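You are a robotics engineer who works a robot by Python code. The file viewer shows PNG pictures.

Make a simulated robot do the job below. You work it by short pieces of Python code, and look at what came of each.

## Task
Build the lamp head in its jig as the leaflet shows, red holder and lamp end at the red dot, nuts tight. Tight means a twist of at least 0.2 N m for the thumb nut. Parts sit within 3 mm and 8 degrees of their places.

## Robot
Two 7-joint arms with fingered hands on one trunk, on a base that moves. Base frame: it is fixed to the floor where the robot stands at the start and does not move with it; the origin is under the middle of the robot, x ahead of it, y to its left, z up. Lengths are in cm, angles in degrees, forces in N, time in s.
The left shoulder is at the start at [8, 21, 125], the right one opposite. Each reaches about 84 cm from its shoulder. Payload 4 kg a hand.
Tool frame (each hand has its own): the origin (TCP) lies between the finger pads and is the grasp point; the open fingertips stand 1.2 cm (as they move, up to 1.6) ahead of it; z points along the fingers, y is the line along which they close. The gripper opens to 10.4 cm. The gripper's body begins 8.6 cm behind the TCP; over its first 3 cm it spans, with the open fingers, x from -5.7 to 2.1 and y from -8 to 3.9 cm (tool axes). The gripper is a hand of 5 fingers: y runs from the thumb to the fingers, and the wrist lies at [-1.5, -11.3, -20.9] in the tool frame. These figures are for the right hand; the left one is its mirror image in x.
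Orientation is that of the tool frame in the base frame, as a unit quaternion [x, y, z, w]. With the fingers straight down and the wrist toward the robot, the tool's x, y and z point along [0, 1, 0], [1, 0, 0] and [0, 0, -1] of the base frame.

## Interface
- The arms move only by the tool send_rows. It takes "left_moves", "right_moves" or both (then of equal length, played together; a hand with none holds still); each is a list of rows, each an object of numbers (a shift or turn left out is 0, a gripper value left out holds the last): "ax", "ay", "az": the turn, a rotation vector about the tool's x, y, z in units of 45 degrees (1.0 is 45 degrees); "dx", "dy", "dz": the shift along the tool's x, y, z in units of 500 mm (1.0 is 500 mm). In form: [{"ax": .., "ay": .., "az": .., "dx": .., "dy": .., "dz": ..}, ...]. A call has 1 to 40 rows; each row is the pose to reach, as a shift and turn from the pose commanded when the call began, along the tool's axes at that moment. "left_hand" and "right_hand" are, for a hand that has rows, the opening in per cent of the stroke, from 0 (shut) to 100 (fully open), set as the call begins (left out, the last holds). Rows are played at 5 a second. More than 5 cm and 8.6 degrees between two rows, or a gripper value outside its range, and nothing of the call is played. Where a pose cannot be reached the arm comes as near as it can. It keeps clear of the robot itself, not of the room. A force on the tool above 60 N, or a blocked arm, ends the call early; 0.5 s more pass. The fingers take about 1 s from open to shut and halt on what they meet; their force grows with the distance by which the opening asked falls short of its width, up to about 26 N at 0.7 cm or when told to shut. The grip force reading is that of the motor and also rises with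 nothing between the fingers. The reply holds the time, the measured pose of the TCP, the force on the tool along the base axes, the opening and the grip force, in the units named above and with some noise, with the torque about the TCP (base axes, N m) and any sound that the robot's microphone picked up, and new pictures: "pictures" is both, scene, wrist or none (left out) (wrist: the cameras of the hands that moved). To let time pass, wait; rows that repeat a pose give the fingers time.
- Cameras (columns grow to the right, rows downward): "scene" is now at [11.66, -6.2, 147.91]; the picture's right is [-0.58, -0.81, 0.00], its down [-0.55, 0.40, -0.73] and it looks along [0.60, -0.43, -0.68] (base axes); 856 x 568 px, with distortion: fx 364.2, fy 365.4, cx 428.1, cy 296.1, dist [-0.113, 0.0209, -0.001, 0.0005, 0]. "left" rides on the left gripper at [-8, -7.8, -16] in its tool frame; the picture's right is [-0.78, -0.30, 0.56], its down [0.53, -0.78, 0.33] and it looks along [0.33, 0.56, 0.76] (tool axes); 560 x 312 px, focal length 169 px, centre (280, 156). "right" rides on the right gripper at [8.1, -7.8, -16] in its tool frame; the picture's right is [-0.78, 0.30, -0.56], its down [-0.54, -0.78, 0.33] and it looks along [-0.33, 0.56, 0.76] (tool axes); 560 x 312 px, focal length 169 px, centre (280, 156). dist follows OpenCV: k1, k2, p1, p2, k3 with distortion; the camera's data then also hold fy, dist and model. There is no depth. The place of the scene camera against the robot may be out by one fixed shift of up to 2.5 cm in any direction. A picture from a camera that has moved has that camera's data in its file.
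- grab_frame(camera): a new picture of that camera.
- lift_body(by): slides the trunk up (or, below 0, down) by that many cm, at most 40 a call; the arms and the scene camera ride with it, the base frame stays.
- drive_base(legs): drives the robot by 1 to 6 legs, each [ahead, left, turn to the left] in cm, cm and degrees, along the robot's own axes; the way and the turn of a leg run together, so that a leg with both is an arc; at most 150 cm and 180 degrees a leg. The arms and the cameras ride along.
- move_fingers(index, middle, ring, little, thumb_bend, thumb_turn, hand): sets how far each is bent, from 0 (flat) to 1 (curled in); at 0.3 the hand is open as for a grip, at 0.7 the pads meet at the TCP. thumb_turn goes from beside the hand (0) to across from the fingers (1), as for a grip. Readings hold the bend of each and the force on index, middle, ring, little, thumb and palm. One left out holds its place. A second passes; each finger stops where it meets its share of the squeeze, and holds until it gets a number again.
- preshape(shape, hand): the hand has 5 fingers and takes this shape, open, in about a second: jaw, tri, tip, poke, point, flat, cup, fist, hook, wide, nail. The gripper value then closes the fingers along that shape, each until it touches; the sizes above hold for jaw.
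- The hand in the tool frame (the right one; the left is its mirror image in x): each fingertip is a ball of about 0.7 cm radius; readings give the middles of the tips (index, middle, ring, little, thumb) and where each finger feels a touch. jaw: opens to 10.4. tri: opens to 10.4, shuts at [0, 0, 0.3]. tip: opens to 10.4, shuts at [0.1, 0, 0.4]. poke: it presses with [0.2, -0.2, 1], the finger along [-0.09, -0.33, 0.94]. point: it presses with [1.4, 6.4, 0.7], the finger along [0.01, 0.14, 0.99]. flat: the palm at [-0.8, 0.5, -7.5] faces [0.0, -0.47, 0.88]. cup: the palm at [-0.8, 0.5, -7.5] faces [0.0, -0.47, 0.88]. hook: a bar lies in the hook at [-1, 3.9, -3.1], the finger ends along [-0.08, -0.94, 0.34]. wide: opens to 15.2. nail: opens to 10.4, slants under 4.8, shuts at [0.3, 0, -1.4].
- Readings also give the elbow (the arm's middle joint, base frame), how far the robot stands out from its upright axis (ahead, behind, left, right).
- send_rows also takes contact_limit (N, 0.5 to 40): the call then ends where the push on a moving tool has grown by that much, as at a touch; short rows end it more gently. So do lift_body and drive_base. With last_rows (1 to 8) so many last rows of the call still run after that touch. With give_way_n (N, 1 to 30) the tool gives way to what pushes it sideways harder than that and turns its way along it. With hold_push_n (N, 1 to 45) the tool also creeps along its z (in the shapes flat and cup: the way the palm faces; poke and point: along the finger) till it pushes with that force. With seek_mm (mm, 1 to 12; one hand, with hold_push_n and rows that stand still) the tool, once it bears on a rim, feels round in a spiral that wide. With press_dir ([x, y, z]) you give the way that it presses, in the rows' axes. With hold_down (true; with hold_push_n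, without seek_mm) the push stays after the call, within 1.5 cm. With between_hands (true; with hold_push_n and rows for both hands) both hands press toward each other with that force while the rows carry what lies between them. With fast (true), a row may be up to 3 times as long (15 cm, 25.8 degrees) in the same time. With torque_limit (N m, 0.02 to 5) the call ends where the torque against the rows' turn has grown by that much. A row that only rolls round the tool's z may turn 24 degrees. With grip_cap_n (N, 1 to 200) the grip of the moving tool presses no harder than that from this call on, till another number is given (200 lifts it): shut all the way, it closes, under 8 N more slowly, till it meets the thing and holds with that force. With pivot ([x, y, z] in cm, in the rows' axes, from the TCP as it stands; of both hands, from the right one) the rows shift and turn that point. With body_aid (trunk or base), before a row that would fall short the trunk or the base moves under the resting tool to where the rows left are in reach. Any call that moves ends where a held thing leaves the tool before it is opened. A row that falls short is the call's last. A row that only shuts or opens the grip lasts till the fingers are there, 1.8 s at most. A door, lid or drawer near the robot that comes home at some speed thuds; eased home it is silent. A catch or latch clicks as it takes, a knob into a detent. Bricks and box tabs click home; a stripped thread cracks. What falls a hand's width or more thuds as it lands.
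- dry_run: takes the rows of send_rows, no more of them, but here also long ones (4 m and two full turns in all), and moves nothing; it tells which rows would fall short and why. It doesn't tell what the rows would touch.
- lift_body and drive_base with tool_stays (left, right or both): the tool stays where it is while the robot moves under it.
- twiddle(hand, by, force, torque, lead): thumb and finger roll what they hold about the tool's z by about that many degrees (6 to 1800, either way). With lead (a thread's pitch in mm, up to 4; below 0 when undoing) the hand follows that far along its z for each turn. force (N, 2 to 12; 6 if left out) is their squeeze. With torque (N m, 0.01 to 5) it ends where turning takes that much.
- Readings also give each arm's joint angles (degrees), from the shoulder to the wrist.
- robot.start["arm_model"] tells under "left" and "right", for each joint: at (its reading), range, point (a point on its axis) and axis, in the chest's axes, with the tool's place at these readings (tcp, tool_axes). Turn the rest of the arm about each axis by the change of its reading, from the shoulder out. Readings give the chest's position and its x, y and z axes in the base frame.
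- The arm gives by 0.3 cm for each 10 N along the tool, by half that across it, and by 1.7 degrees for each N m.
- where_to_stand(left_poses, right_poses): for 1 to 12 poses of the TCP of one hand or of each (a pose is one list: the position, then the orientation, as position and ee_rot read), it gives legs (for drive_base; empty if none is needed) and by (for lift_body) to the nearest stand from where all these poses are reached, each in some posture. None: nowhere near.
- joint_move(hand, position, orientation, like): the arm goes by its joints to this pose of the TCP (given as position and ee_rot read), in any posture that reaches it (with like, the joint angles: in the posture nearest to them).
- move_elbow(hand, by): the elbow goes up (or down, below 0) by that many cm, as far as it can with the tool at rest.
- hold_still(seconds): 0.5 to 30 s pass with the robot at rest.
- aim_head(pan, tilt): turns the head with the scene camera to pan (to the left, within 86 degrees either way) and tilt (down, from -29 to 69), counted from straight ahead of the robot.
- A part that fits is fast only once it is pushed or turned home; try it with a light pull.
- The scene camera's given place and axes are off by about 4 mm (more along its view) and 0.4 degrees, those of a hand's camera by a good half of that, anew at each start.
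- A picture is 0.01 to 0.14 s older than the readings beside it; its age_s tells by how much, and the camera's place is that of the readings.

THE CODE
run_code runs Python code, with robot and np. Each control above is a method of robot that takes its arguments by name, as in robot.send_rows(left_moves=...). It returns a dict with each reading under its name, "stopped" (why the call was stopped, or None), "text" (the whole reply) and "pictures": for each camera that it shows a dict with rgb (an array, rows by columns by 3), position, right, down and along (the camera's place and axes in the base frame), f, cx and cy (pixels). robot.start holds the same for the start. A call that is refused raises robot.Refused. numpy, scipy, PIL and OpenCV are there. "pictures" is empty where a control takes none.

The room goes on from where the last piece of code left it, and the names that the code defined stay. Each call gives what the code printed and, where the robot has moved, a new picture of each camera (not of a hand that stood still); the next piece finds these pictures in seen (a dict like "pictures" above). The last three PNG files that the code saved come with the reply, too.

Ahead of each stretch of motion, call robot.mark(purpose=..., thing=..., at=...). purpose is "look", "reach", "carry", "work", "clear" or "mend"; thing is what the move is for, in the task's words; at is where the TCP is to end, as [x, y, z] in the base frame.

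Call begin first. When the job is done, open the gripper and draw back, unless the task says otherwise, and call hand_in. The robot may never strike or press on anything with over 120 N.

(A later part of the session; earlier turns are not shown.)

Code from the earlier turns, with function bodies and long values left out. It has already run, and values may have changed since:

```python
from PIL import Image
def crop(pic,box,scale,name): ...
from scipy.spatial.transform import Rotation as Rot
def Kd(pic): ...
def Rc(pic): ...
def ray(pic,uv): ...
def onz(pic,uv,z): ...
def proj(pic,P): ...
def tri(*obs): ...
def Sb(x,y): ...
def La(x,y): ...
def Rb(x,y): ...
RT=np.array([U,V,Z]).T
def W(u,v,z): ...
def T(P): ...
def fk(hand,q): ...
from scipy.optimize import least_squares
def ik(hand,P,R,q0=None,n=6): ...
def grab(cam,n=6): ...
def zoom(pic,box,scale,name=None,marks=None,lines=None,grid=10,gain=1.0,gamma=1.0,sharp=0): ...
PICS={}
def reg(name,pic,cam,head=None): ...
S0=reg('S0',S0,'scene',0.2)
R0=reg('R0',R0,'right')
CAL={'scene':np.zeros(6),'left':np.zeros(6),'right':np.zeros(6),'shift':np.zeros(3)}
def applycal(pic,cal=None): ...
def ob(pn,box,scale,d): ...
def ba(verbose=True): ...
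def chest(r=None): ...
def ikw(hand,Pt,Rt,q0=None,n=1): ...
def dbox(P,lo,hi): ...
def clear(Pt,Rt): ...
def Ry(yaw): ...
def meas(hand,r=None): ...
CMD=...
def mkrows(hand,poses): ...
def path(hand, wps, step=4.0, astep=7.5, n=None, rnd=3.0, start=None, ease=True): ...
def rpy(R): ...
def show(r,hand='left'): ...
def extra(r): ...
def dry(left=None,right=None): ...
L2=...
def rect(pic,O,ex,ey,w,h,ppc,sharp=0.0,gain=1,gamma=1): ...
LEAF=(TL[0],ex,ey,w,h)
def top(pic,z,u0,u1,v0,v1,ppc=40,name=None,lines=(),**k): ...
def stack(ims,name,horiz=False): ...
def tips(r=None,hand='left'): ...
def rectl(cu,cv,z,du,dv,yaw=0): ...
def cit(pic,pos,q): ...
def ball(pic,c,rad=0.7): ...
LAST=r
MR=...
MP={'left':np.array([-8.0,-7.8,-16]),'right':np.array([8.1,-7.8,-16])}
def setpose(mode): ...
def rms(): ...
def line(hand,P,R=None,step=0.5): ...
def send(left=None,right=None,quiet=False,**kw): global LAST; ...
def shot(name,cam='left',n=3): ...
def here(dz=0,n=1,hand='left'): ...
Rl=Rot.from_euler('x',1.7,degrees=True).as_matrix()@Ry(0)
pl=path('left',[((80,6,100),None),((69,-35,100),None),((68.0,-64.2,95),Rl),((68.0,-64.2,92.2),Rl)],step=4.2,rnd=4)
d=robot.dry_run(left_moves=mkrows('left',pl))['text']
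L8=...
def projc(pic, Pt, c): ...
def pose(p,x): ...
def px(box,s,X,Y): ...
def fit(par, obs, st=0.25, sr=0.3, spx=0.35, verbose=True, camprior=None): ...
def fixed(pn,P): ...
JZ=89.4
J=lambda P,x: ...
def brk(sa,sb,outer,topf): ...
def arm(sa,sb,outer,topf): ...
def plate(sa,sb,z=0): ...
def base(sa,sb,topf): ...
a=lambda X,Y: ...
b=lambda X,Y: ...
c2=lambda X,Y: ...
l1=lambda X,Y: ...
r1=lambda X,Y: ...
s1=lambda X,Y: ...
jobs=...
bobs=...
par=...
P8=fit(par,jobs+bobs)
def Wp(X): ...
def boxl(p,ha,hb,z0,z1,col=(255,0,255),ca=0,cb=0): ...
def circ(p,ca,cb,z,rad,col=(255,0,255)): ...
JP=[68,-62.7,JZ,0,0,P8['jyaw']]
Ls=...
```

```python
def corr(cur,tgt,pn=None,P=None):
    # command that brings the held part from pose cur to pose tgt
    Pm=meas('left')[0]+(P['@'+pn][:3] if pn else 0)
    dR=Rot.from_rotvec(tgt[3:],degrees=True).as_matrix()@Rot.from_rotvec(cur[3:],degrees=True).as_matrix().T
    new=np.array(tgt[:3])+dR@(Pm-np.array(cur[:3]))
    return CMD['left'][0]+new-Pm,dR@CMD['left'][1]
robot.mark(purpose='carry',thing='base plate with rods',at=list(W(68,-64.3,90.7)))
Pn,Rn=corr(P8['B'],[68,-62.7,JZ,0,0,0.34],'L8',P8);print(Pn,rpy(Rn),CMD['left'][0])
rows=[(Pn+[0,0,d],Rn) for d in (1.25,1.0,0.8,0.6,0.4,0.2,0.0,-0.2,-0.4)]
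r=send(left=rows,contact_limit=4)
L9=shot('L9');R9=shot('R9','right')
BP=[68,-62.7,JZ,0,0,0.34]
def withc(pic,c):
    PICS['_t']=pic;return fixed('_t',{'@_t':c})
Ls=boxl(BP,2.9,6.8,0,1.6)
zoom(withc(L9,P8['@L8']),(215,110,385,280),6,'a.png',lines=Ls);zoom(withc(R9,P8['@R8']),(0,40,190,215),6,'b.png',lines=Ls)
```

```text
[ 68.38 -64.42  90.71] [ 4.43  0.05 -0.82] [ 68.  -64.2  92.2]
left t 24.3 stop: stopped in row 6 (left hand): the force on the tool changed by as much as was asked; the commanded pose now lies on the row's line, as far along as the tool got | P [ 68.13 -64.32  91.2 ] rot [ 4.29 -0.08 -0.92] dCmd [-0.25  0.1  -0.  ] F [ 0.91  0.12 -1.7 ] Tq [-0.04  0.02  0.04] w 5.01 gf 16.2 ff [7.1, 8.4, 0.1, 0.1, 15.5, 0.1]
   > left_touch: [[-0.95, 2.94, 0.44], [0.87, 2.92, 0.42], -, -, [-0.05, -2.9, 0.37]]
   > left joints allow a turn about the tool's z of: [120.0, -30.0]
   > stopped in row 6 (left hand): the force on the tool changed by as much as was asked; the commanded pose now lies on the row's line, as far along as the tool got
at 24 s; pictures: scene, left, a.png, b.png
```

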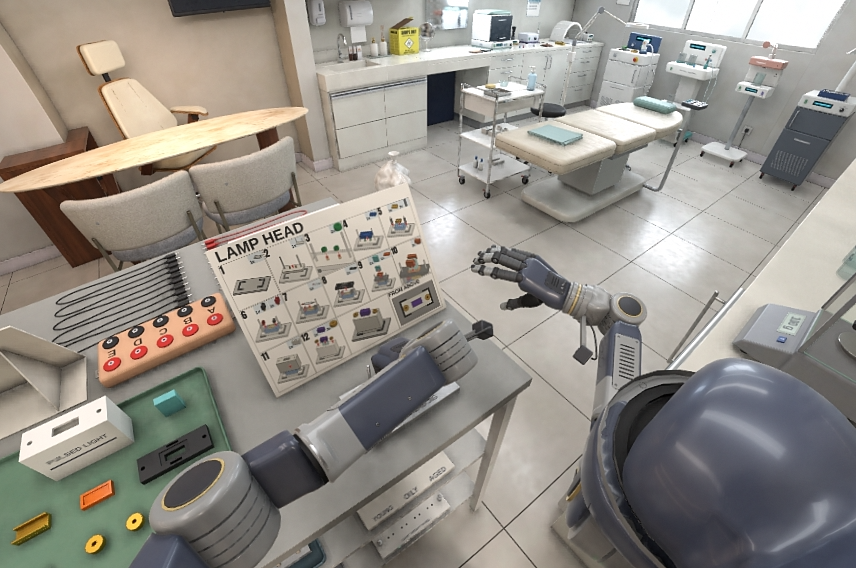

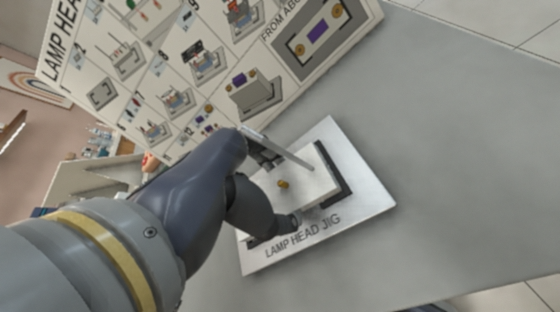

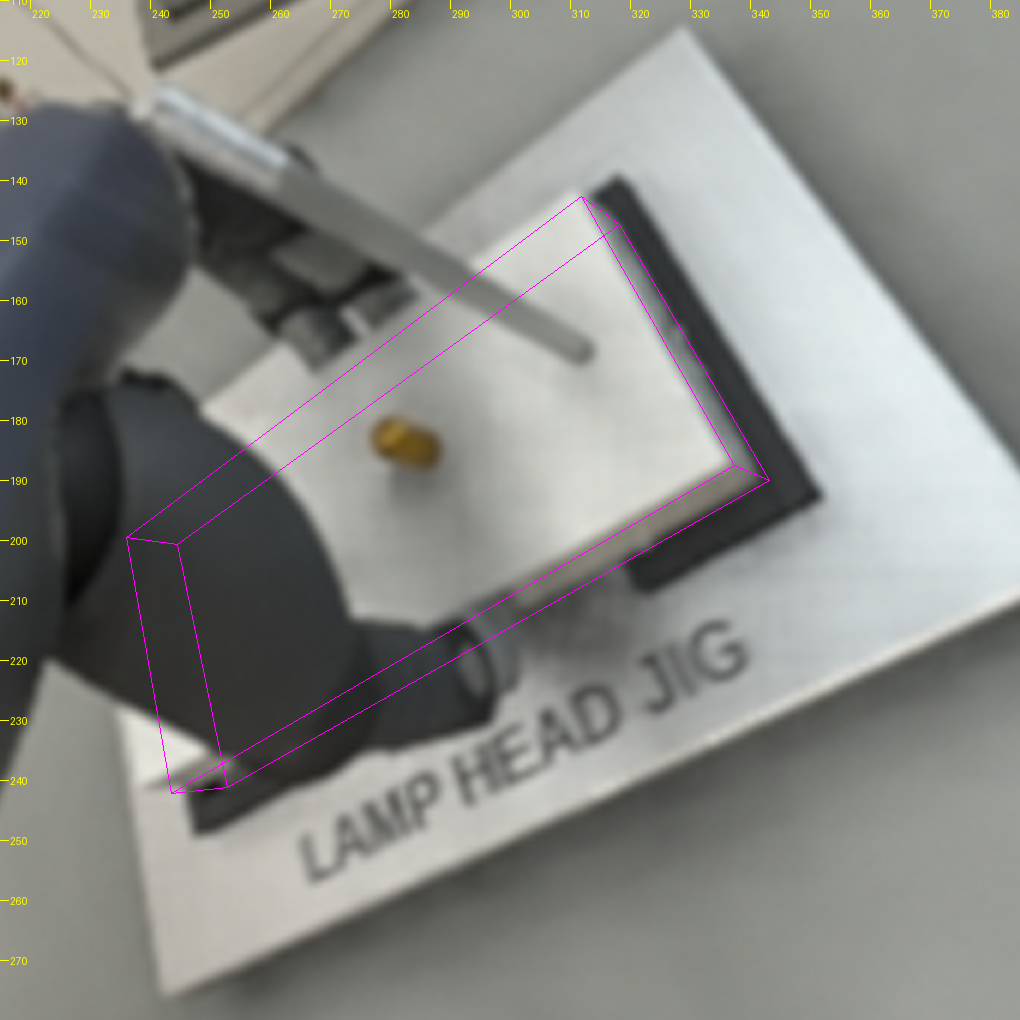

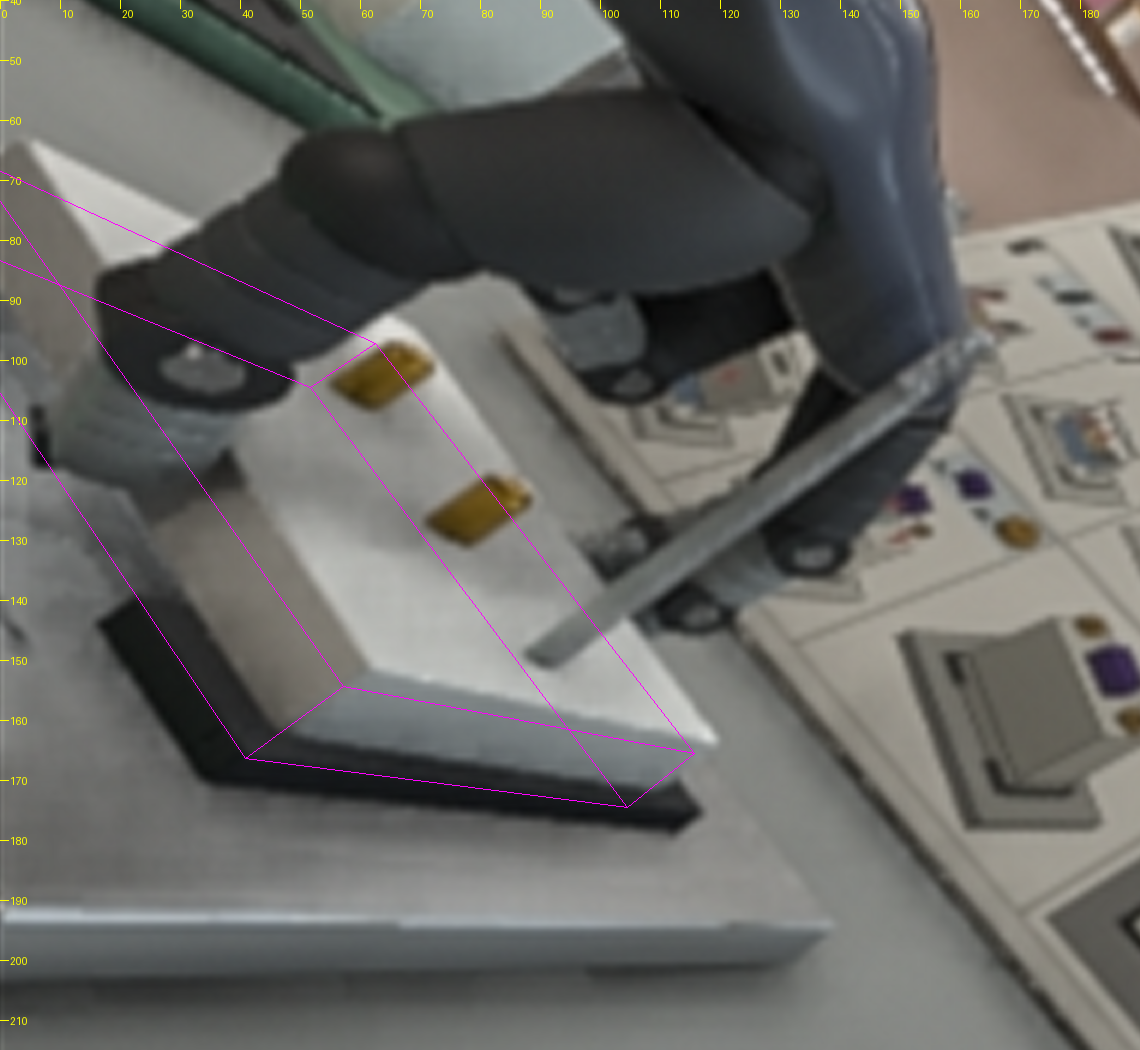

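```python
a=lambda X,Y:px((215,110),6,X,Y)
o9=[('L9',plate(1,-1),a(684,25)),('L9',plate(-1,1),a(163,998)),('L9',brk(1,-1,1,1),a(620,174)),('L9',brk(-1,-1,1,1),a(824,494)),('L9',arm(-1,-1,1,0),a(645,596)),('L9',brk(-1,1,1,0),a(197,838)),
('R9',plate(1,-1),b(833,929)),('R9',plate(1,-1,-1),b(780,965)),('R9',brk(-1,-1,1,0),b(205,781)),('R9',brk(1,-1,1,1),b(703,811)),('R9',brk(1,-1,1,0),b(680,832)),('R9',arm(-1,-1,1,0),b(98,624)),
('L9',base(1,-1,1),a(578,190)),('L9',base(-1,-1,1),a(729,462)),('L9',base(-1,1,1),a(143,789)),('L9',lambda P:pose(P['B'],[0,-5.5,P['bh']]),a(581,350)),('L9',lambda P:pose(P['B'],[0,-5.5,P['rh']]),a(145,107)),('L9',lambda P:pose(P['B'],[0,-2,P['nh']]),a(389,437)),
('R9',base(-1,-1,1),b(371,667)),('R9',base(1,-1,1),b(718,742)),('R9',base(-1,1,1),b(27,140)),('R9',lambda P:pose(P['B'],[0,-5.5,P['bh']]),b(540,660)),('R9',lambda P:pose(P['B'],[0,-5.5,P['rh']]),b(985,337)),('R9',lambda P:pose(P['B'],[0,-2,P['bh']]),b(448,530)),('R9',lambda P:pose(P['B'],[0,-2,P['nh']]),b(512,487)),('R9',lambda P:pose(P['B'],[0,2,P['bh']]),b(353,394)),('R9',lambda P:pose(P['B'],[0,2,P['nh']]),b(415,353))]
par9={k:(P8[k],0.01) for k in par if k!='B'};par9['B']=par['B']
P9=fit(par9,o9,camprior={'R9':(P8['@R8'],np.array([.05]*3+[.1]*3))})
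for sa,sb in((1,1),(1,-1),(-1,-1),(-1,1)): print(sa,sb,base(sa,sb,0)(P9)-brk(sa,sb,0,1)(P9))
print(cit({'raw':{**L9['raw'],'position':L9['given']}},LAST['left_position'],LAST['left_ee_rot']))
```

```text
jyaw 0.34 +- 0.01
ia 3.03 +- 0.01
ib 6.93 +- 0.01
th 0.54 +- 0.01
h 0.66 +- 0.01
ab 4.06 +- 0.01
pt 1.39 +- 0.01
ba 2.9 +- 0.01
bb 6.79 +- 0.01
bh 1.61 +- 0.01
rh 11.44 +- 0.01
nh 2.9 +- 0.01
B [ 68.06 -62.77  90.06   1.37  -0.18  -0.33] +- [0.03 0.03 0.03 0.17 0.26 0.14]
@L9 [-0.03  0.07  0.32 -0.25 -0.23  0.29] +- [0.07 0.06 0.05 0.16 0.21 0.11]
@R9 [-0.08 -0.02  0.09 -0.72 -0.49 -0.1 ] +- [0.04 0.04 0.04 0.08 0.08 0.07]
res [('L9', 0.1), ('L9', 0.5), ('L9', 0.3), ('L9', 0.8), ('L9', 1.1), ('L9', 2.1), ('R9', 0.9), ('R9', 0.3), ('R9', 0.2), ('R9', 0.1), ('R9', 0.5), ('R9', 0.3), ('L9', 0.3), ('L9', 0.1), ('L9', 0.2), ('L9', 0.4), ('L9', 0.0), ('L9', 0.2), ('R9', 0.3), ('R9', 0.2), ('R9', 0.5), ('R9', 0.3), ('R9', 0.3), ('R9', 0.3), ('R9', 0.3), ('R9', 0.3), ('R9', 0.4)]
1 1 [ 0.01 -0.24  0.18]
1 -1 [-0.15  0.04 -0.15]
-1 -1 [ 0.11  0.11 -0.16]
-1 1 [ 0.27 -0.17  0.16]
(array([ -8.19,  -7.71, -16.2 ]), array([ -38.57,  -38.43, -143.7 ]))
at 24 s; pictures: none, as the robot has not moved
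```

```python
Pn,Rn=corr(P9['B'],[68,-62.7,JZ,0.3,0,0.3],'L9',P9);print(Pn,rpy(Rn),CMD['left'][0])
rows=[(Pn+[0,0,d],Rn) for d in (0.7,0.6,0.4,0.2,0.0,-0.2,-0.4)]
r=send(left=rows,contact_limit=4)
L10=shot('L10');R10=shot('R10','right')
print(cit({'raw':{**L10['raw'],'position':L10['given']}},LAST['left_position'],LAST['left_ee_rot']))
zoom(withc(R10,P9['@R9']),(0,40,190,215),6,'b.png',lines=Ls)
```

```text
[ 68.34 -64.33  90.56] [ 3.36  0.23 -0.2 ] [ 68.38 -64.42  91.2 ]
left t 26.3 stop: stopped in row 7 (left hand): the force on the tool changed by as much as was asked; the commanded pose now lies on the row's line, as far along as the tool got | P [ 68.11 -64.46  90.8 ] rot [ 3.12  0.05 -0.34] dCmd [-0.23 -0.14 -0.  ] F [-1.1 -0.5 -0.1] Tq [-0.04 -0.08  0.05] w 4.98 gf 15.7 ff [8.6, 7.7, 0.0, 0.0, 15.6, 0.0]
   > left_touch: [[-0.91, 2.99, 0.53], [0.95, 2.77, 0.37], -, -, [0.01, -2.86, 0.31]]
   > left joints allow a turn about the tool's z of: [120.0, -30.0]
   > stopped in row 7 (left hand): the force on the tool changed by as much as was asked; the commanded pose now lies on the row's line, as far along as the tool got
(array([ -7.88,  -7.65, -15.89]), array([ -38.57,  -38.45, -143.65]))
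at 26 s; pictures: scene, left, b.png
```

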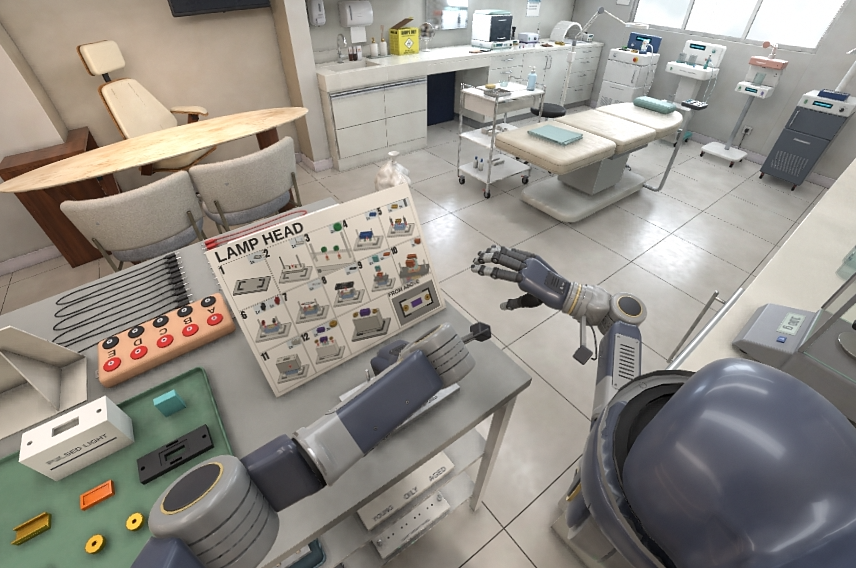

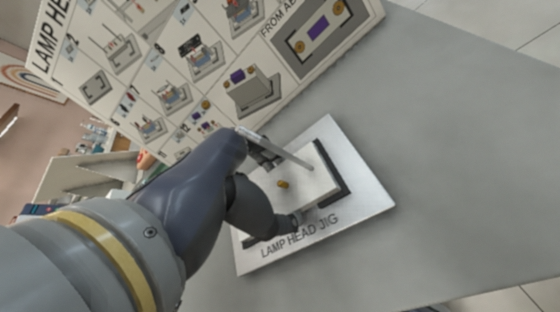

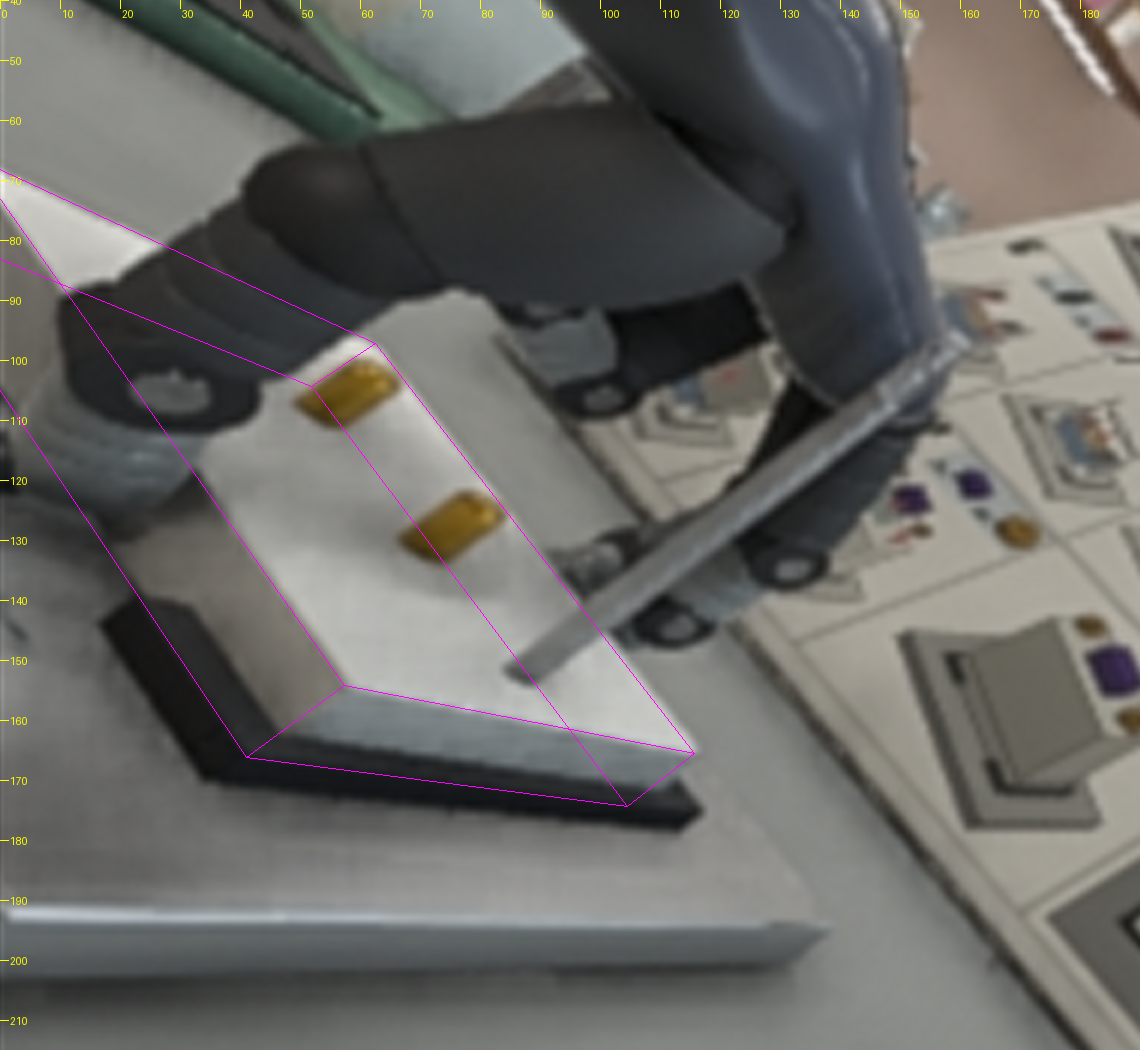

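```python
def shot(name,cam='left',n=3):
    pic=reg(name,grab(cam,n),cam,-20.5)
    if cam!='scene':
        pic['given']=pic['raw']['position'].copy();pic['tcp']=np.array(LAST[cam+'_position'],float)
        pic['Rt']=Rc(pic['raw'])@MR[cam].T
        alt=pic['tcp']+pic['Rt']@MP[cam];pic['raw']['position']=(alt+pic['given'])/2
        pic['tcpm']=T(pic['raw']['position']-pic['Rt']@MP[cam]);pic['cmd']=CMD[cam][0].copy()
        pic['tips']=np.array(LAST[cam+'_fingertips'])
        if cam=='left': print(name,'cmd',pic['cmd'],'reading-cmd',T(pic['tcp'])-pic['cmd'],'cam-cmd',T(pic['given']-pic['Rt']@MP[cam])-pic['cmd'])
    return applycal(pic)
robot.mark(purpose='clear',thing='base plate with rods',at=list(W(68.3,-64.3,103)))
P0=CMD['left'][0].copy()
r=send(left=here(0,3),left_hand=72)
robot.mark(purpose='reach',thing='first green ring',at=list(W(71.7,-2.1,95)))
pl=path('left',[((P0[0],-64.35,94),Ry(0)),((P0[0],-64.35,104.5),None),((70,-40,105),None),((71.7,-2.1,100),None),((71.7,-2.1,96),None)],rnd=1.8)
r=send(left=pl)
r=robot.preshape(shape='nail',hand='left');LAST=r;print(r['left_fingertips'],r['left_bend'],r['left_grip_width'])
L11=shot('L11');R11=shot('R11','right');S11=shot('S11','scene')
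zoom(L11,(240,100,560,312),4,'a.png',grid=20);zoom(S11,(335,320,465,450),8,'b.png');zoom(R11,(0,40,190,215),6,'c.png')
```

```text
left t 27.9 stop: None | P [ 68.22 -64.22  90.64] rot [ 3.18  0.14 -0.34] dCmd [-0.11  0.11 -0.16] F [-0.03  0.09  1.2 ] Tq [ 0.03 -0.04  0.02] w 7.59 gf 0.0 ff [0.9, 0.1, 0.0, 0.1, 0.0, 0.0]
   > left_mean force: [-0.43, 0.08, 0.11]
   > left_touch: [[-1.37, 4.89, 1.07], -, -, -, -]
   > right_mean force: [-0.01, -0.1, -0.07]
   > left joints allow a turn about the tool's z of: [120.0, -30.0]
left t 33.3 stop: None | P [71.47 -2.   96.02] rot [ 0.09 -0.07 -0.09] dCmd [-0.23  0.1   0.02] F [-0.35 -1.4   0.2 ] Tq [-0.01 -0.05  0.01] w 7.49 gf 0.0 ff [0.0, 0.1, 0.0, 0.0, 0.1, 0.1]
   > left joints allow a turn about the tool's z of: [170.0, -80.0]
[[0.03, 5.72, 0.29], [0.9, -0.38, -4.52], [2.39, -0.67, -5.56], [3.56, -0.82, -6.27], [-0.05, -5.99, 0.19]] [0.31, 0.92, 0.95, 0.96, 0.34, 0.98] 9.74
L11 cmd [71.7 -2.1 96. ] reading-cmd [-0.23  0.1   0.02] cam-cmd [-0.18 -0.02 -0.14]
at 39 s; pictures: scene, left, a.png, b.png, c.png
```

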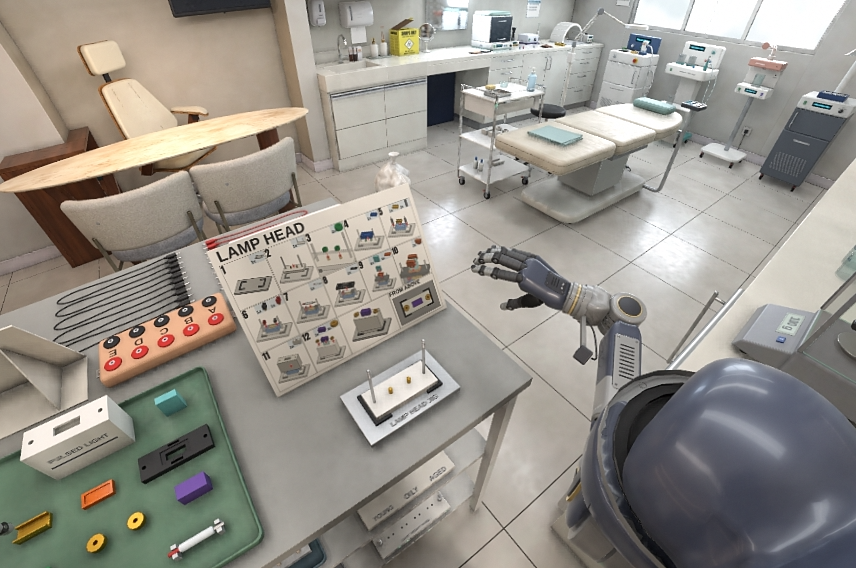

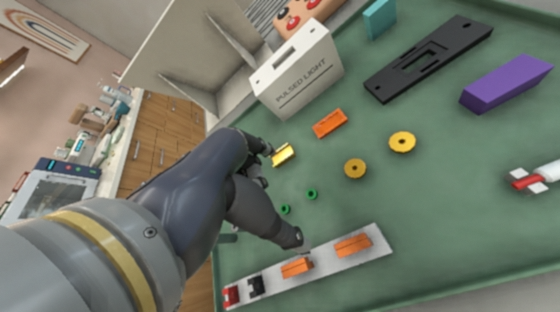

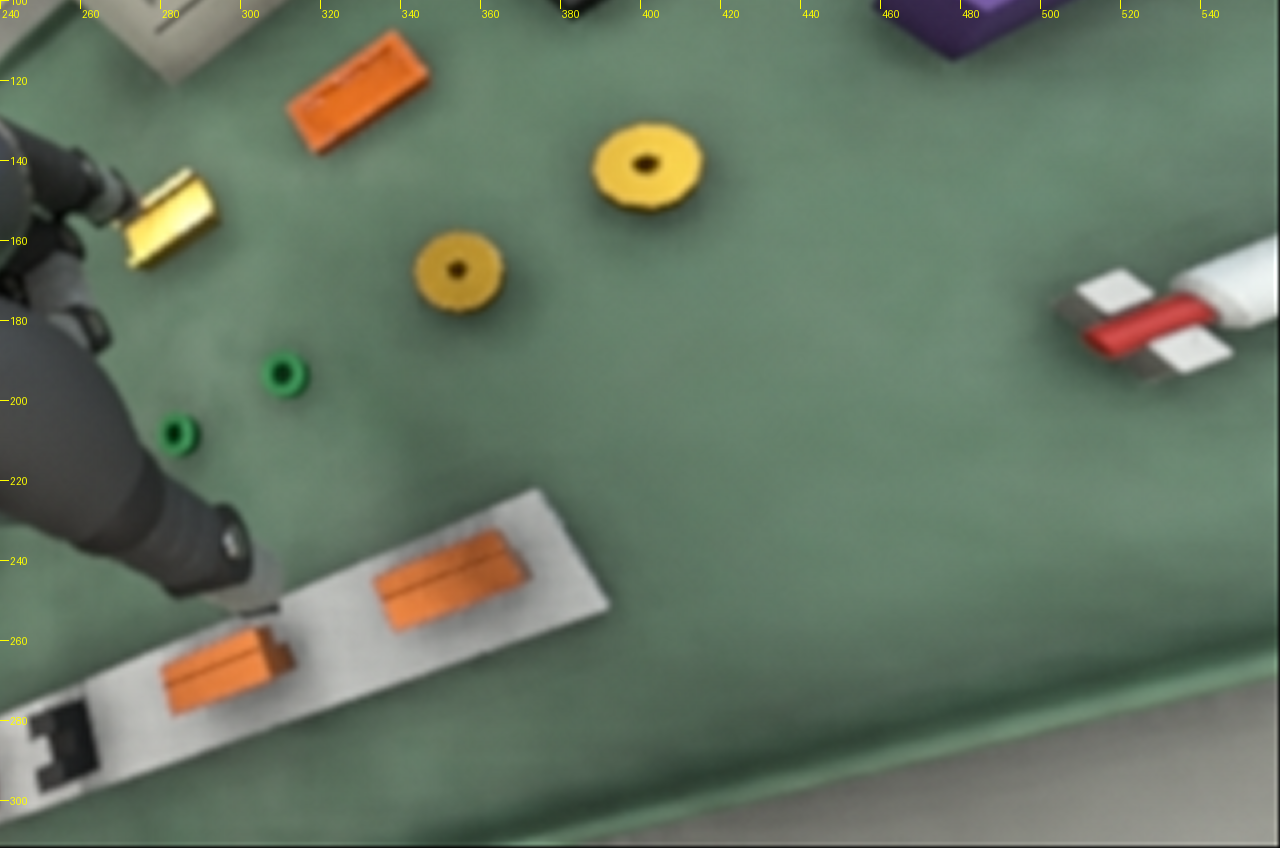

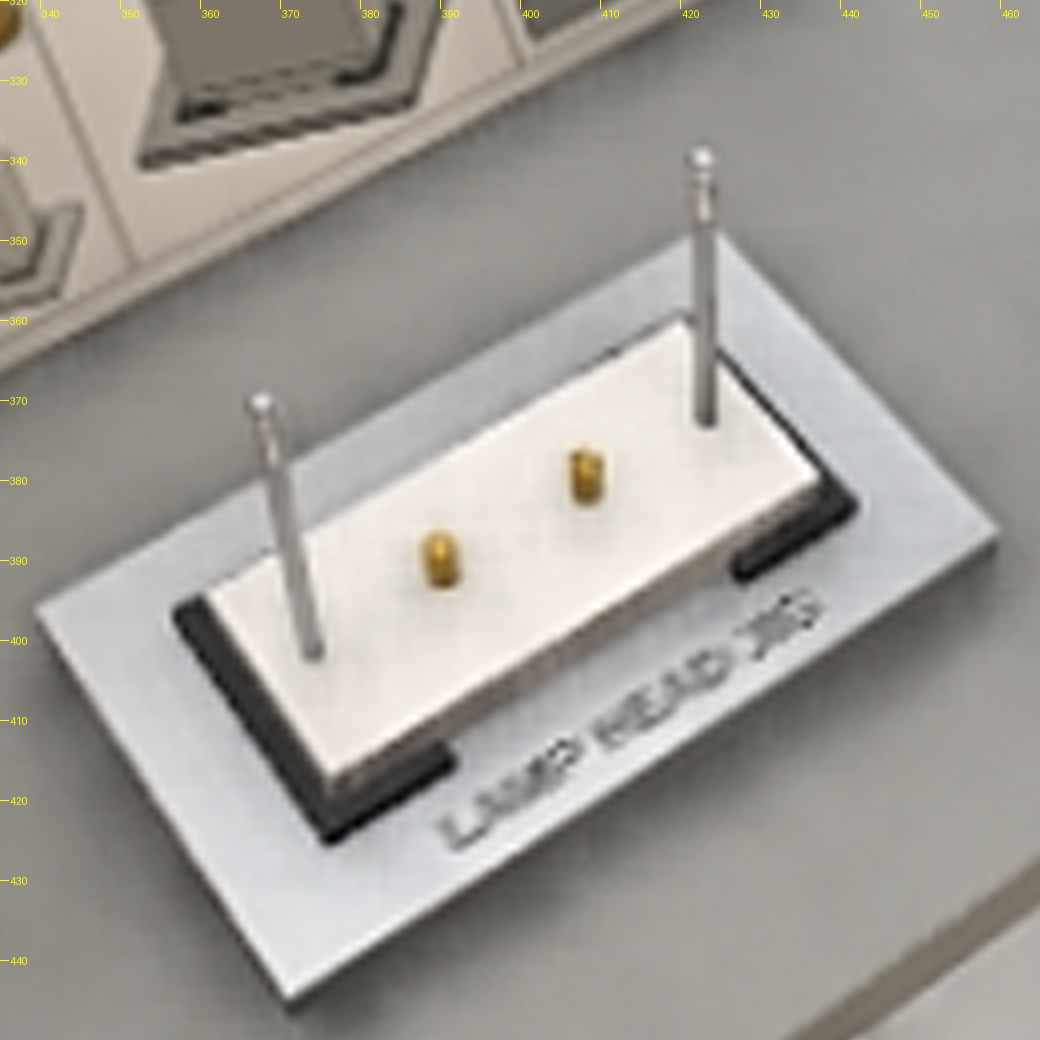

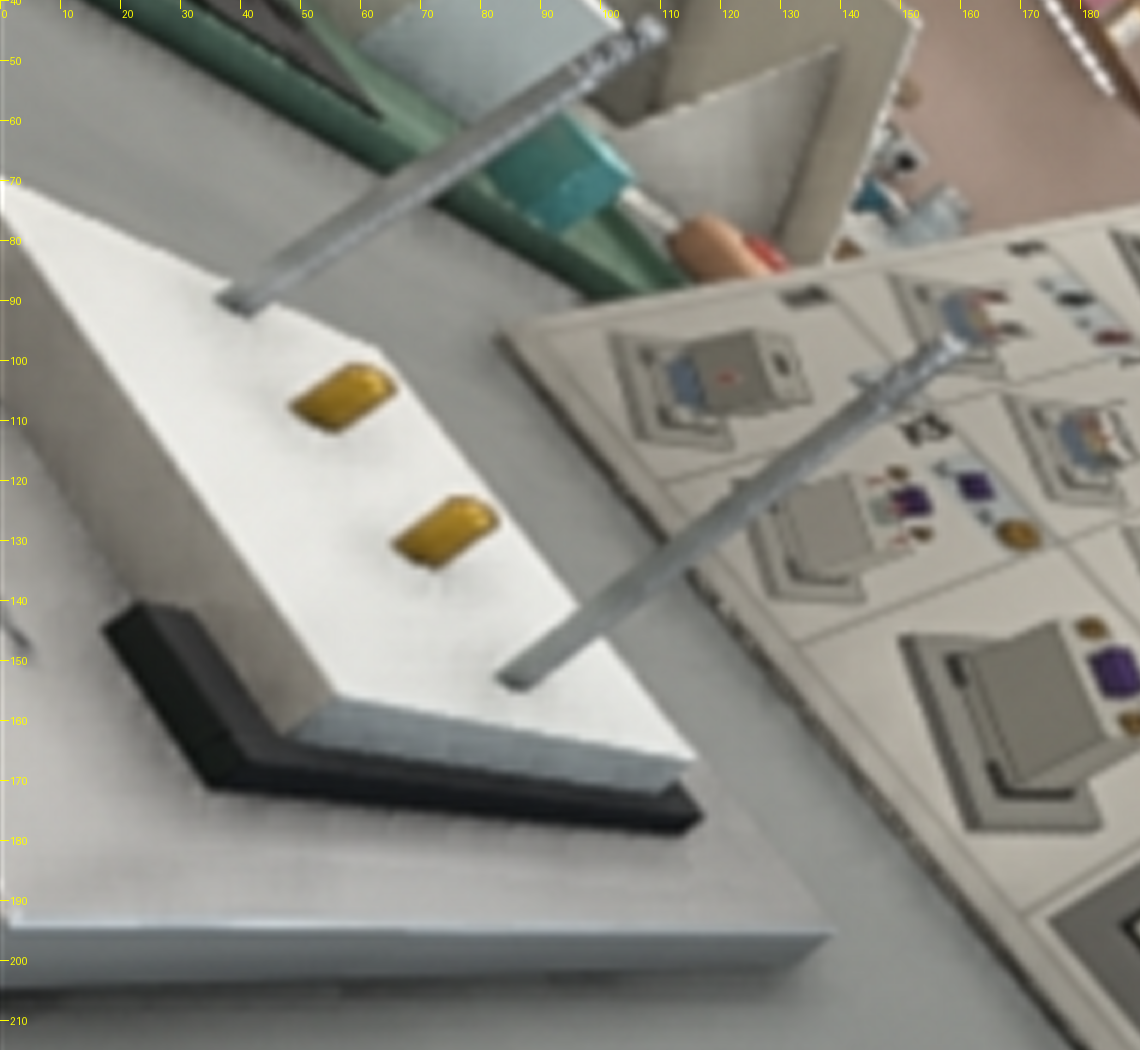

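```python
stack([top(L11,89.0,69.5,74,-4.5,5,90),top(L2,89.0,69.5,74,-4.5,5,90)],'a.png')
zoom(L11,(215,215,400,312),7,'b.png',sharp=.8)
O,ex,ey,w,h=LEAF
stack([Image.fromarray(rect(pc,O+ex*23+ey*11,ex,ey,19,10.5,55,sharp=.8)) for pc in (L8,L10)],'c.png')
```

```text
at 39 s; pictures: a.png, b.png, c.png
```

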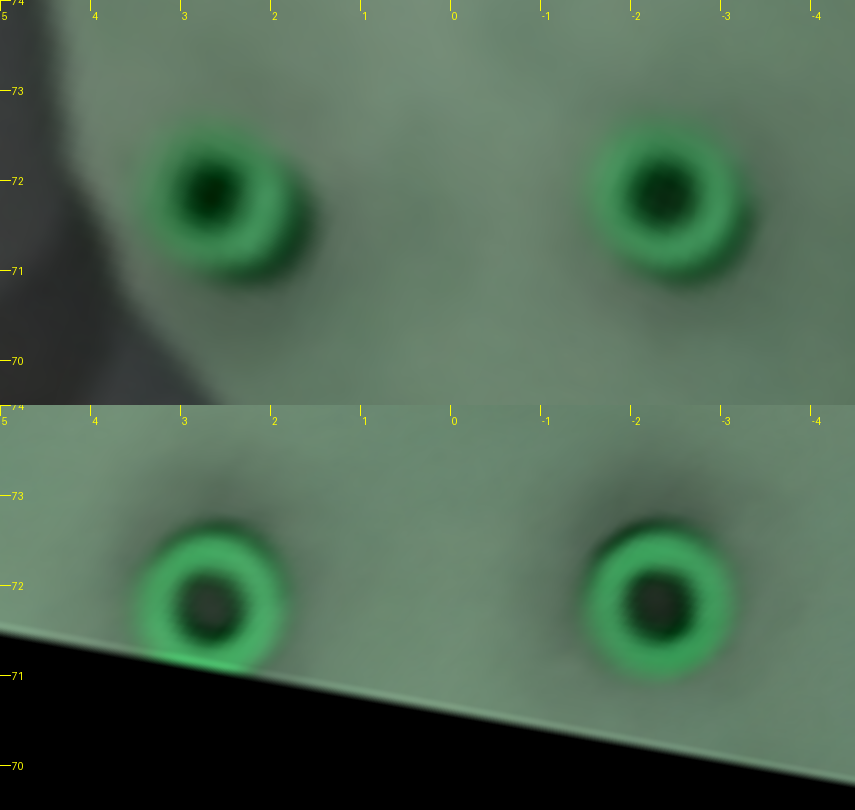

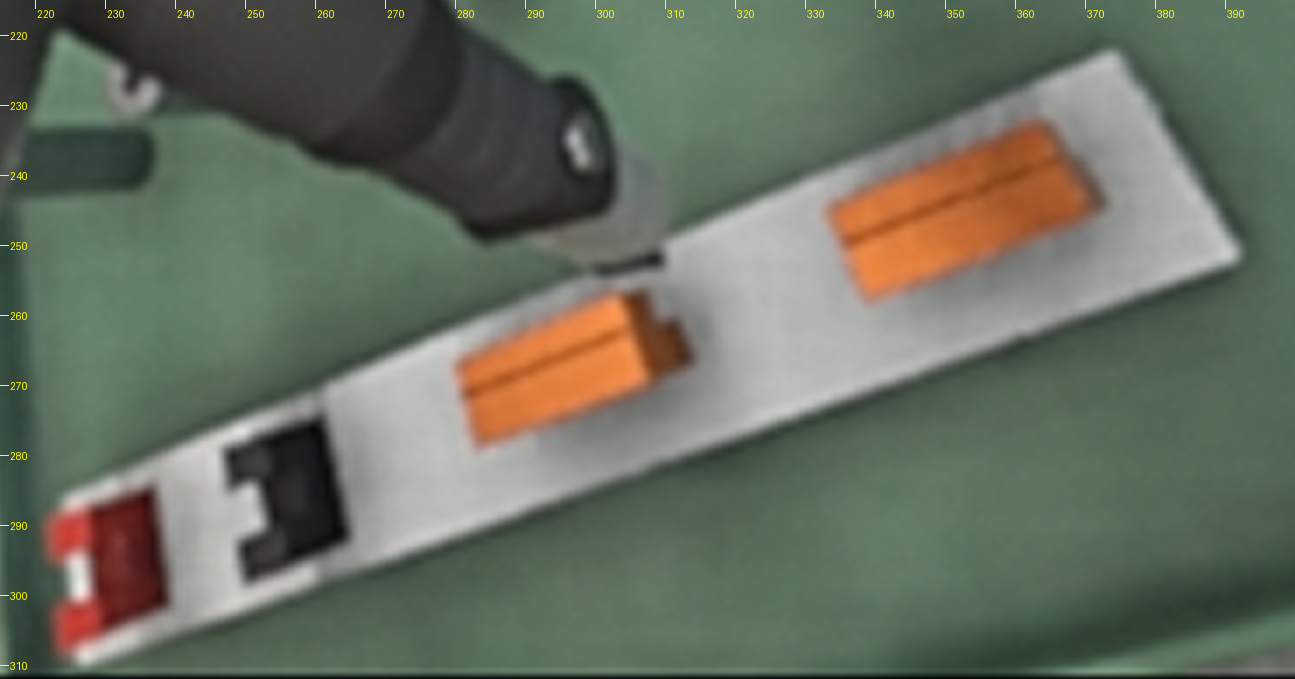

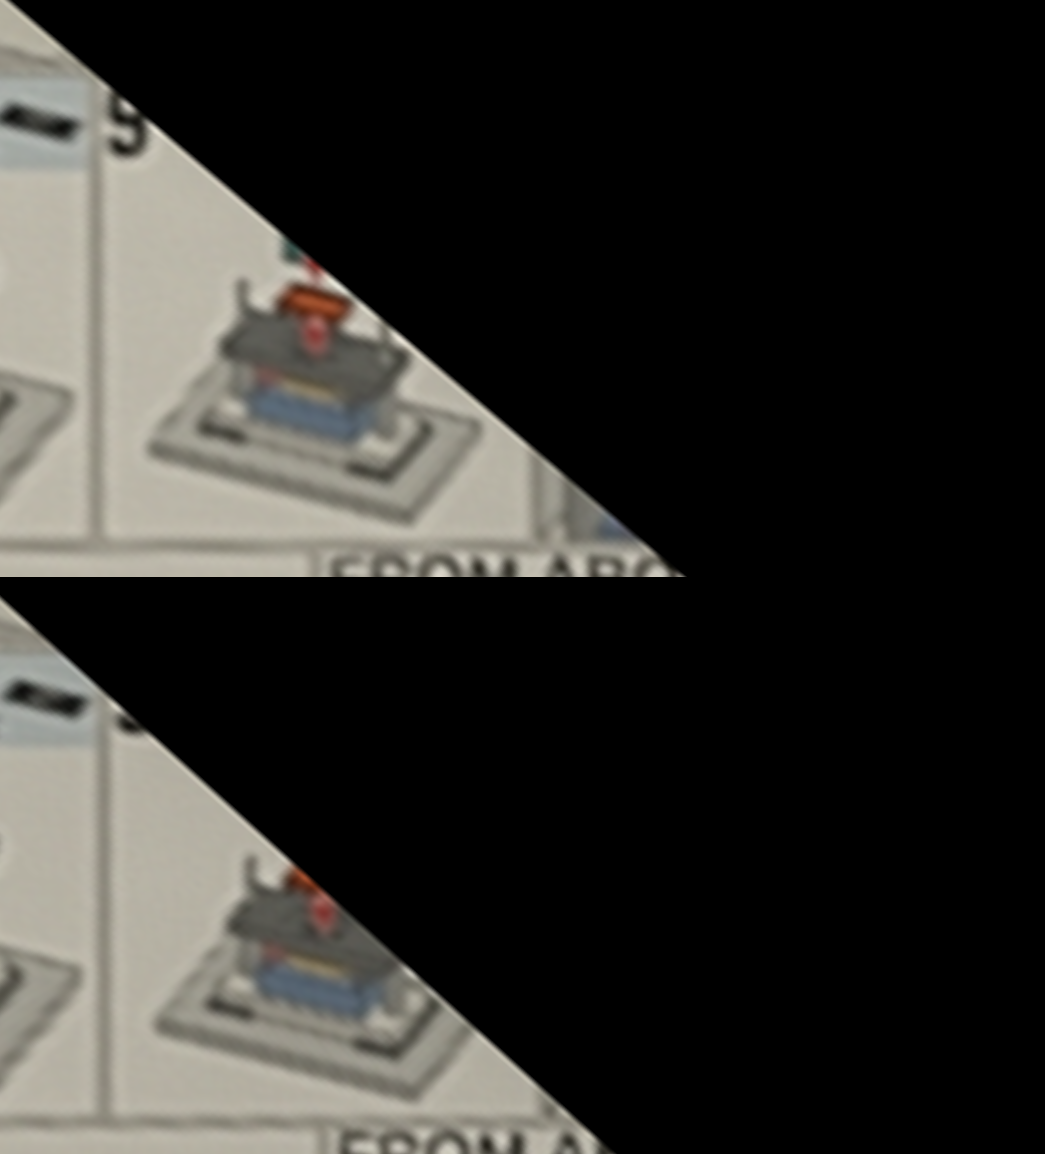

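```python
robot.mark(purpose='reach',thing='first green ring',at=list(W(71.9,-2.2,88.5)))
r=send(left=path('left',[((72.0,-2.25,91.0),None)],step=1.5),left_hand=27);print(r['left_fingertips'],r['left_bend']);print(tips())
L12=shot('L12')
def tipsm(pic): return pic['tcpm']+pic['tips']@(RT.T@pic['Rt']).T
zoom(L12,(235,135,335,235),10,'a.png',lines=[ball(L12,W(*t)) for t in tipsm(L12)[[0,4]]]+[circ([71.8,-2.39,89.1,0,0,0],0,0,0,.8)],gamma=.8)
```

```text
left t 41.3 stop: None | P [71.84 -2.01 90.97] rot [ 0.09 -0.07 -0.09] dCmd [-0.16  0.24 -0.03] F [-0.45  0.37  0.2 ] Tq [-0.02 -0.02 -0.04] w 3.25 gf 4.5 ff [0.0, 0.1, 0.0, 0.0, 0.0, 0.0]
   > left joints allow a turn about the tool's z of: [170.0, -100.0]
[[-0.2, 2.18, -1.34], [0.81, -0.39, -4.7], [2.39, -0.67, -5.56], [3.65, -0.84, -6.21], [-0.3, -2.5, -1.42]] [0.7, 0.93, 0.95, 0.96, 0.47, 1.0]
[[74.02 -2.22 92.31]
 [71.45 -1.21 95.67]
 [71.17  0.37 96.53]
 [71.    1.63 97.18]
 [69.34 -2.31 92.39]]
L12 cmd [72.   -2.25 91.  ] reading-cmd [-0.16  0.24 -0.03] cam-cmd [-0.07 -0.   -0.02]
at 41 s; pictures: scene, left, a.png
```

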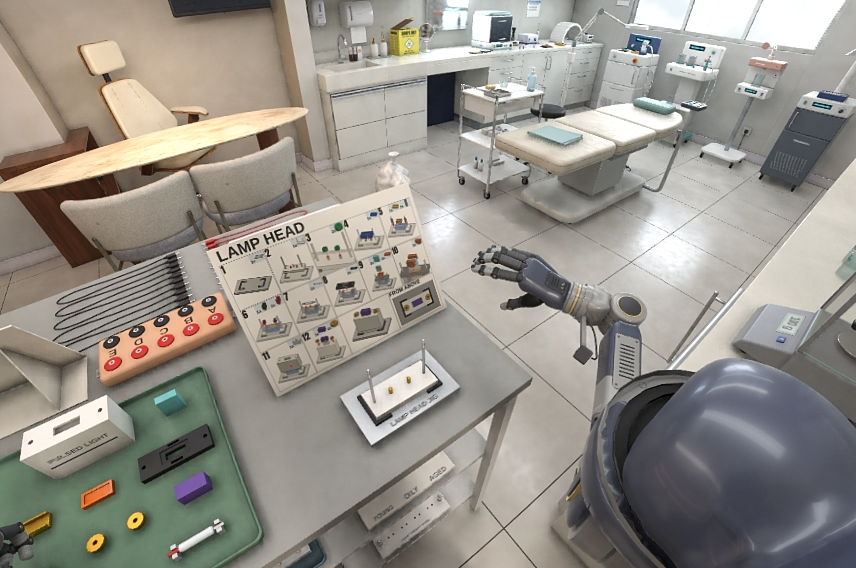

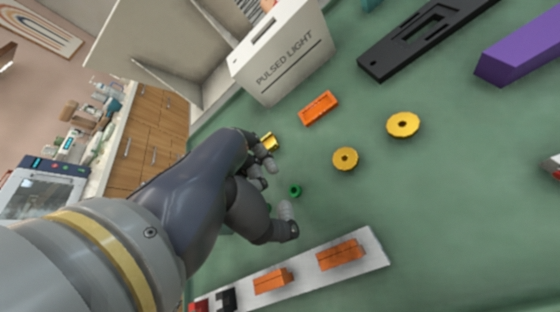

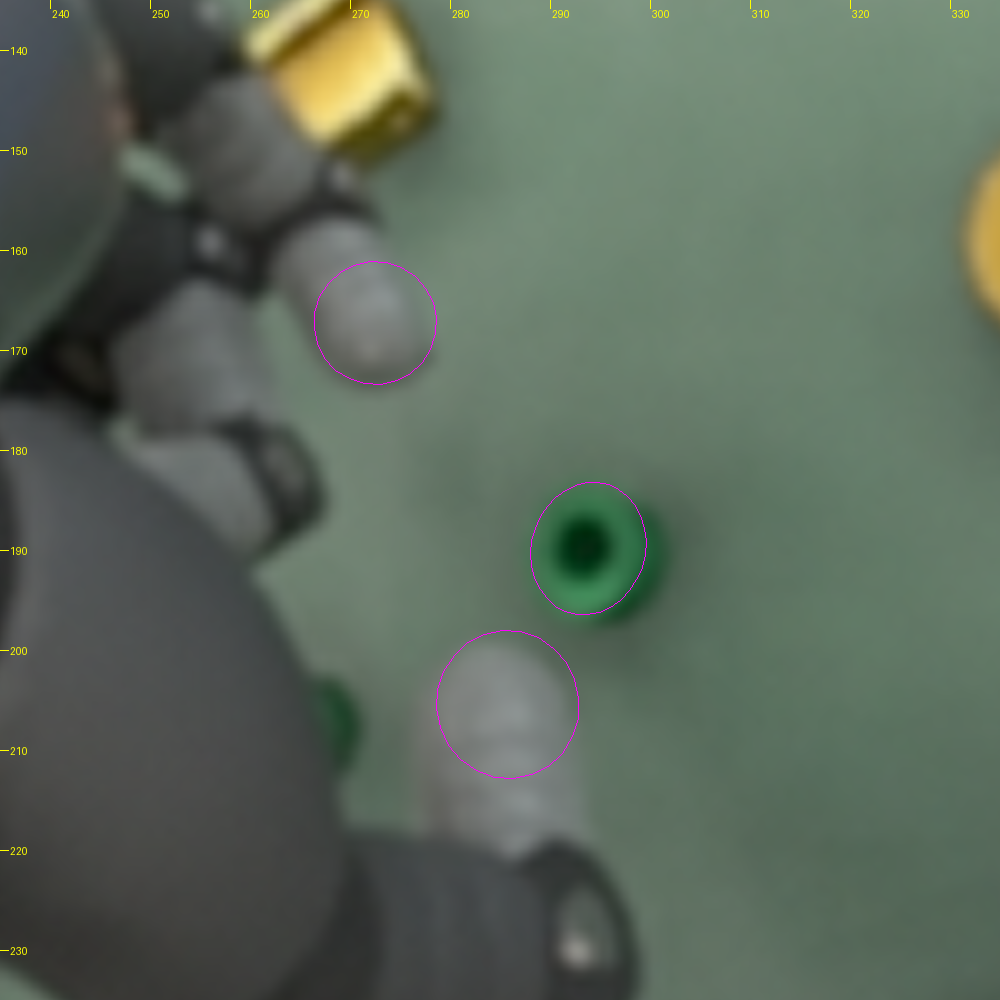

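```python
zoom(L12,(180,215,400,312),6,'a.png',sharp=.8)
print('rackBR',[ (T(a_),e) for a_,e in [tri((L11,px((215,215),7,1113,48)),(L12,(368,225)),(S0,Sb(577,459)),(R0,Rb(495,411)))]])
print('rackFR',[ (T(a_),e) for a_,e in [tri((L11,px((215,215),7,1243,257)),(L12,(391,263.5)),(S0,Sb(587,496)),(R0,Rb(459,428)))]])
print('clamp2 FL',[ (T(a_),e) for a_,e in [tri((L11,px((215,215),7,868,302)),(S0,Sb(492,478)),(R0,Rb(429,352)))]])
```

```text
rackBR [(array([65.33, -7.75, 89.29]), [0.18, 0.15, 0.17, 0.24])]
rackFR [(array([62.33, -7.8 , 89.4 ]), [0.17, 0.14, 0.23, 0.11])]
clamp2 FL [(array([63.44, -2.95, 91.17]), [0.15, 0.1, 0.06])]
at 41 s; pictures: a.png
```

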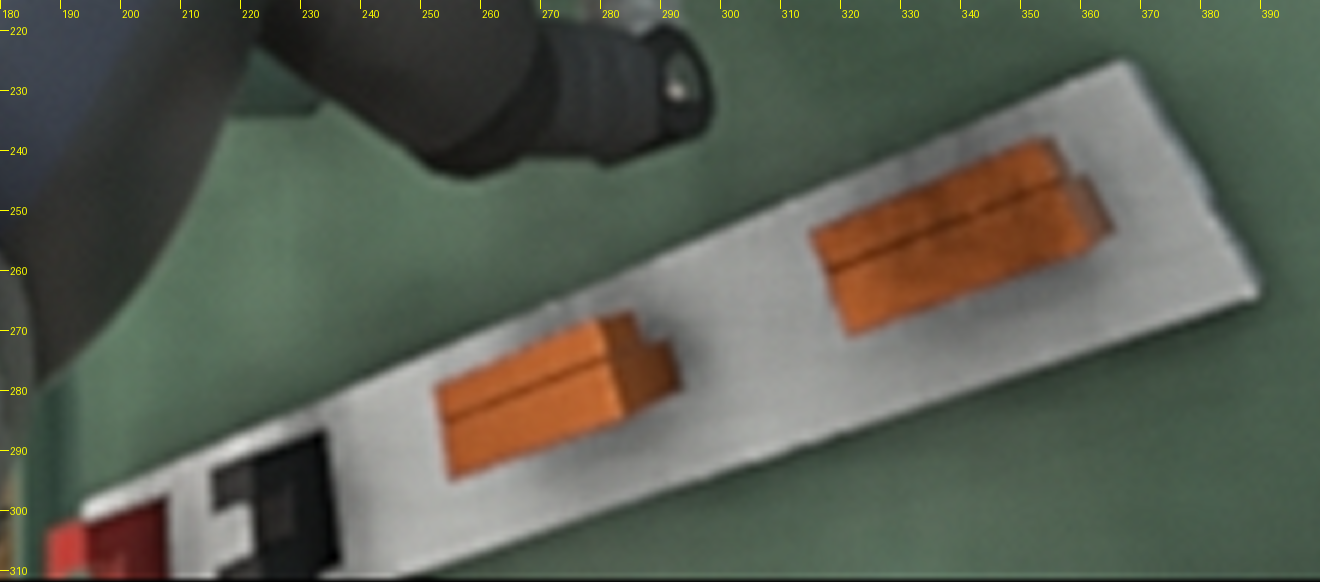

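```python
r=send(left=path('left',[((72.08,-2.3,88.3),None)],step=1.2));print(tips()[[0,4]])
L13=shot('L13')
r=send(left=here(0,3),hold_push_n=3);print(tips()[[0,4]])
L14=shot('L14')
stack([zoom(pc,(245,145,315,225),10,lines=[ball(pc,W(*t)) for t in tipsm(pc)[[0,4]]]+[circ([71.8,-2.39,89.1,0,0,0],0,0,0,.8)],gamma=.8) for pc in (L13,L14)],'a.png',True)
```

```text
left t 42.4 stop: None | P [72.1  -2.   88.17] rot [ 0.03 -0.16 -0.09] dCmd [ 0.02  0.3  -0.13] F [ 0.77 -0.36  0.  ] Tq [-0.03 -0.    0.  ] w 2.89 gf 0.1 ff [0.0, 0.1, 0.1, 0.0, 0.1, 0.0]
   > left joints allow a turn about the tool's z of: [160.0, -110.0]
[[74.28 -2.18 89.62]
 [69.94 -2.25 89.66]]
L13 cmd [72.08 -2.3  88.3 ] reading-cmd [ 0.02  0.3  -0.13] cam-cmd [-0.24 -0.07 -0.12]
left t 43.5 stop: None | P [72.04 -2.25 87.85] rot [ 0.09 -0.07 -0.09] dCmd [-0.04  0.05  0.  ] F [ 0.14  0.79 -0.8 ] Tq [-0.03  0.01  0.  ] w 2.89 gf 0.0 ff [0.0, 0.0, 0.0, 0.0, 0.1, 0.0]
   > left_mean force: [0.24, 0.15, 0.05]
   > right_mean force: [-0.03, 0.23, 0.07]
   > left joints allow a turn about the tool's z of: [160.0, -110.0]
[[74.22 -2.42 89.29]
 [69.88 -2.49 89.35]]
L14 cmd [72.08 -2.3  87.85] reading-cmd [-0.04  0.05  0.  ] cam-cmd [-0.19 -0.12  0.  ]
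at 43 s; pictures: scene, left, a.png
```

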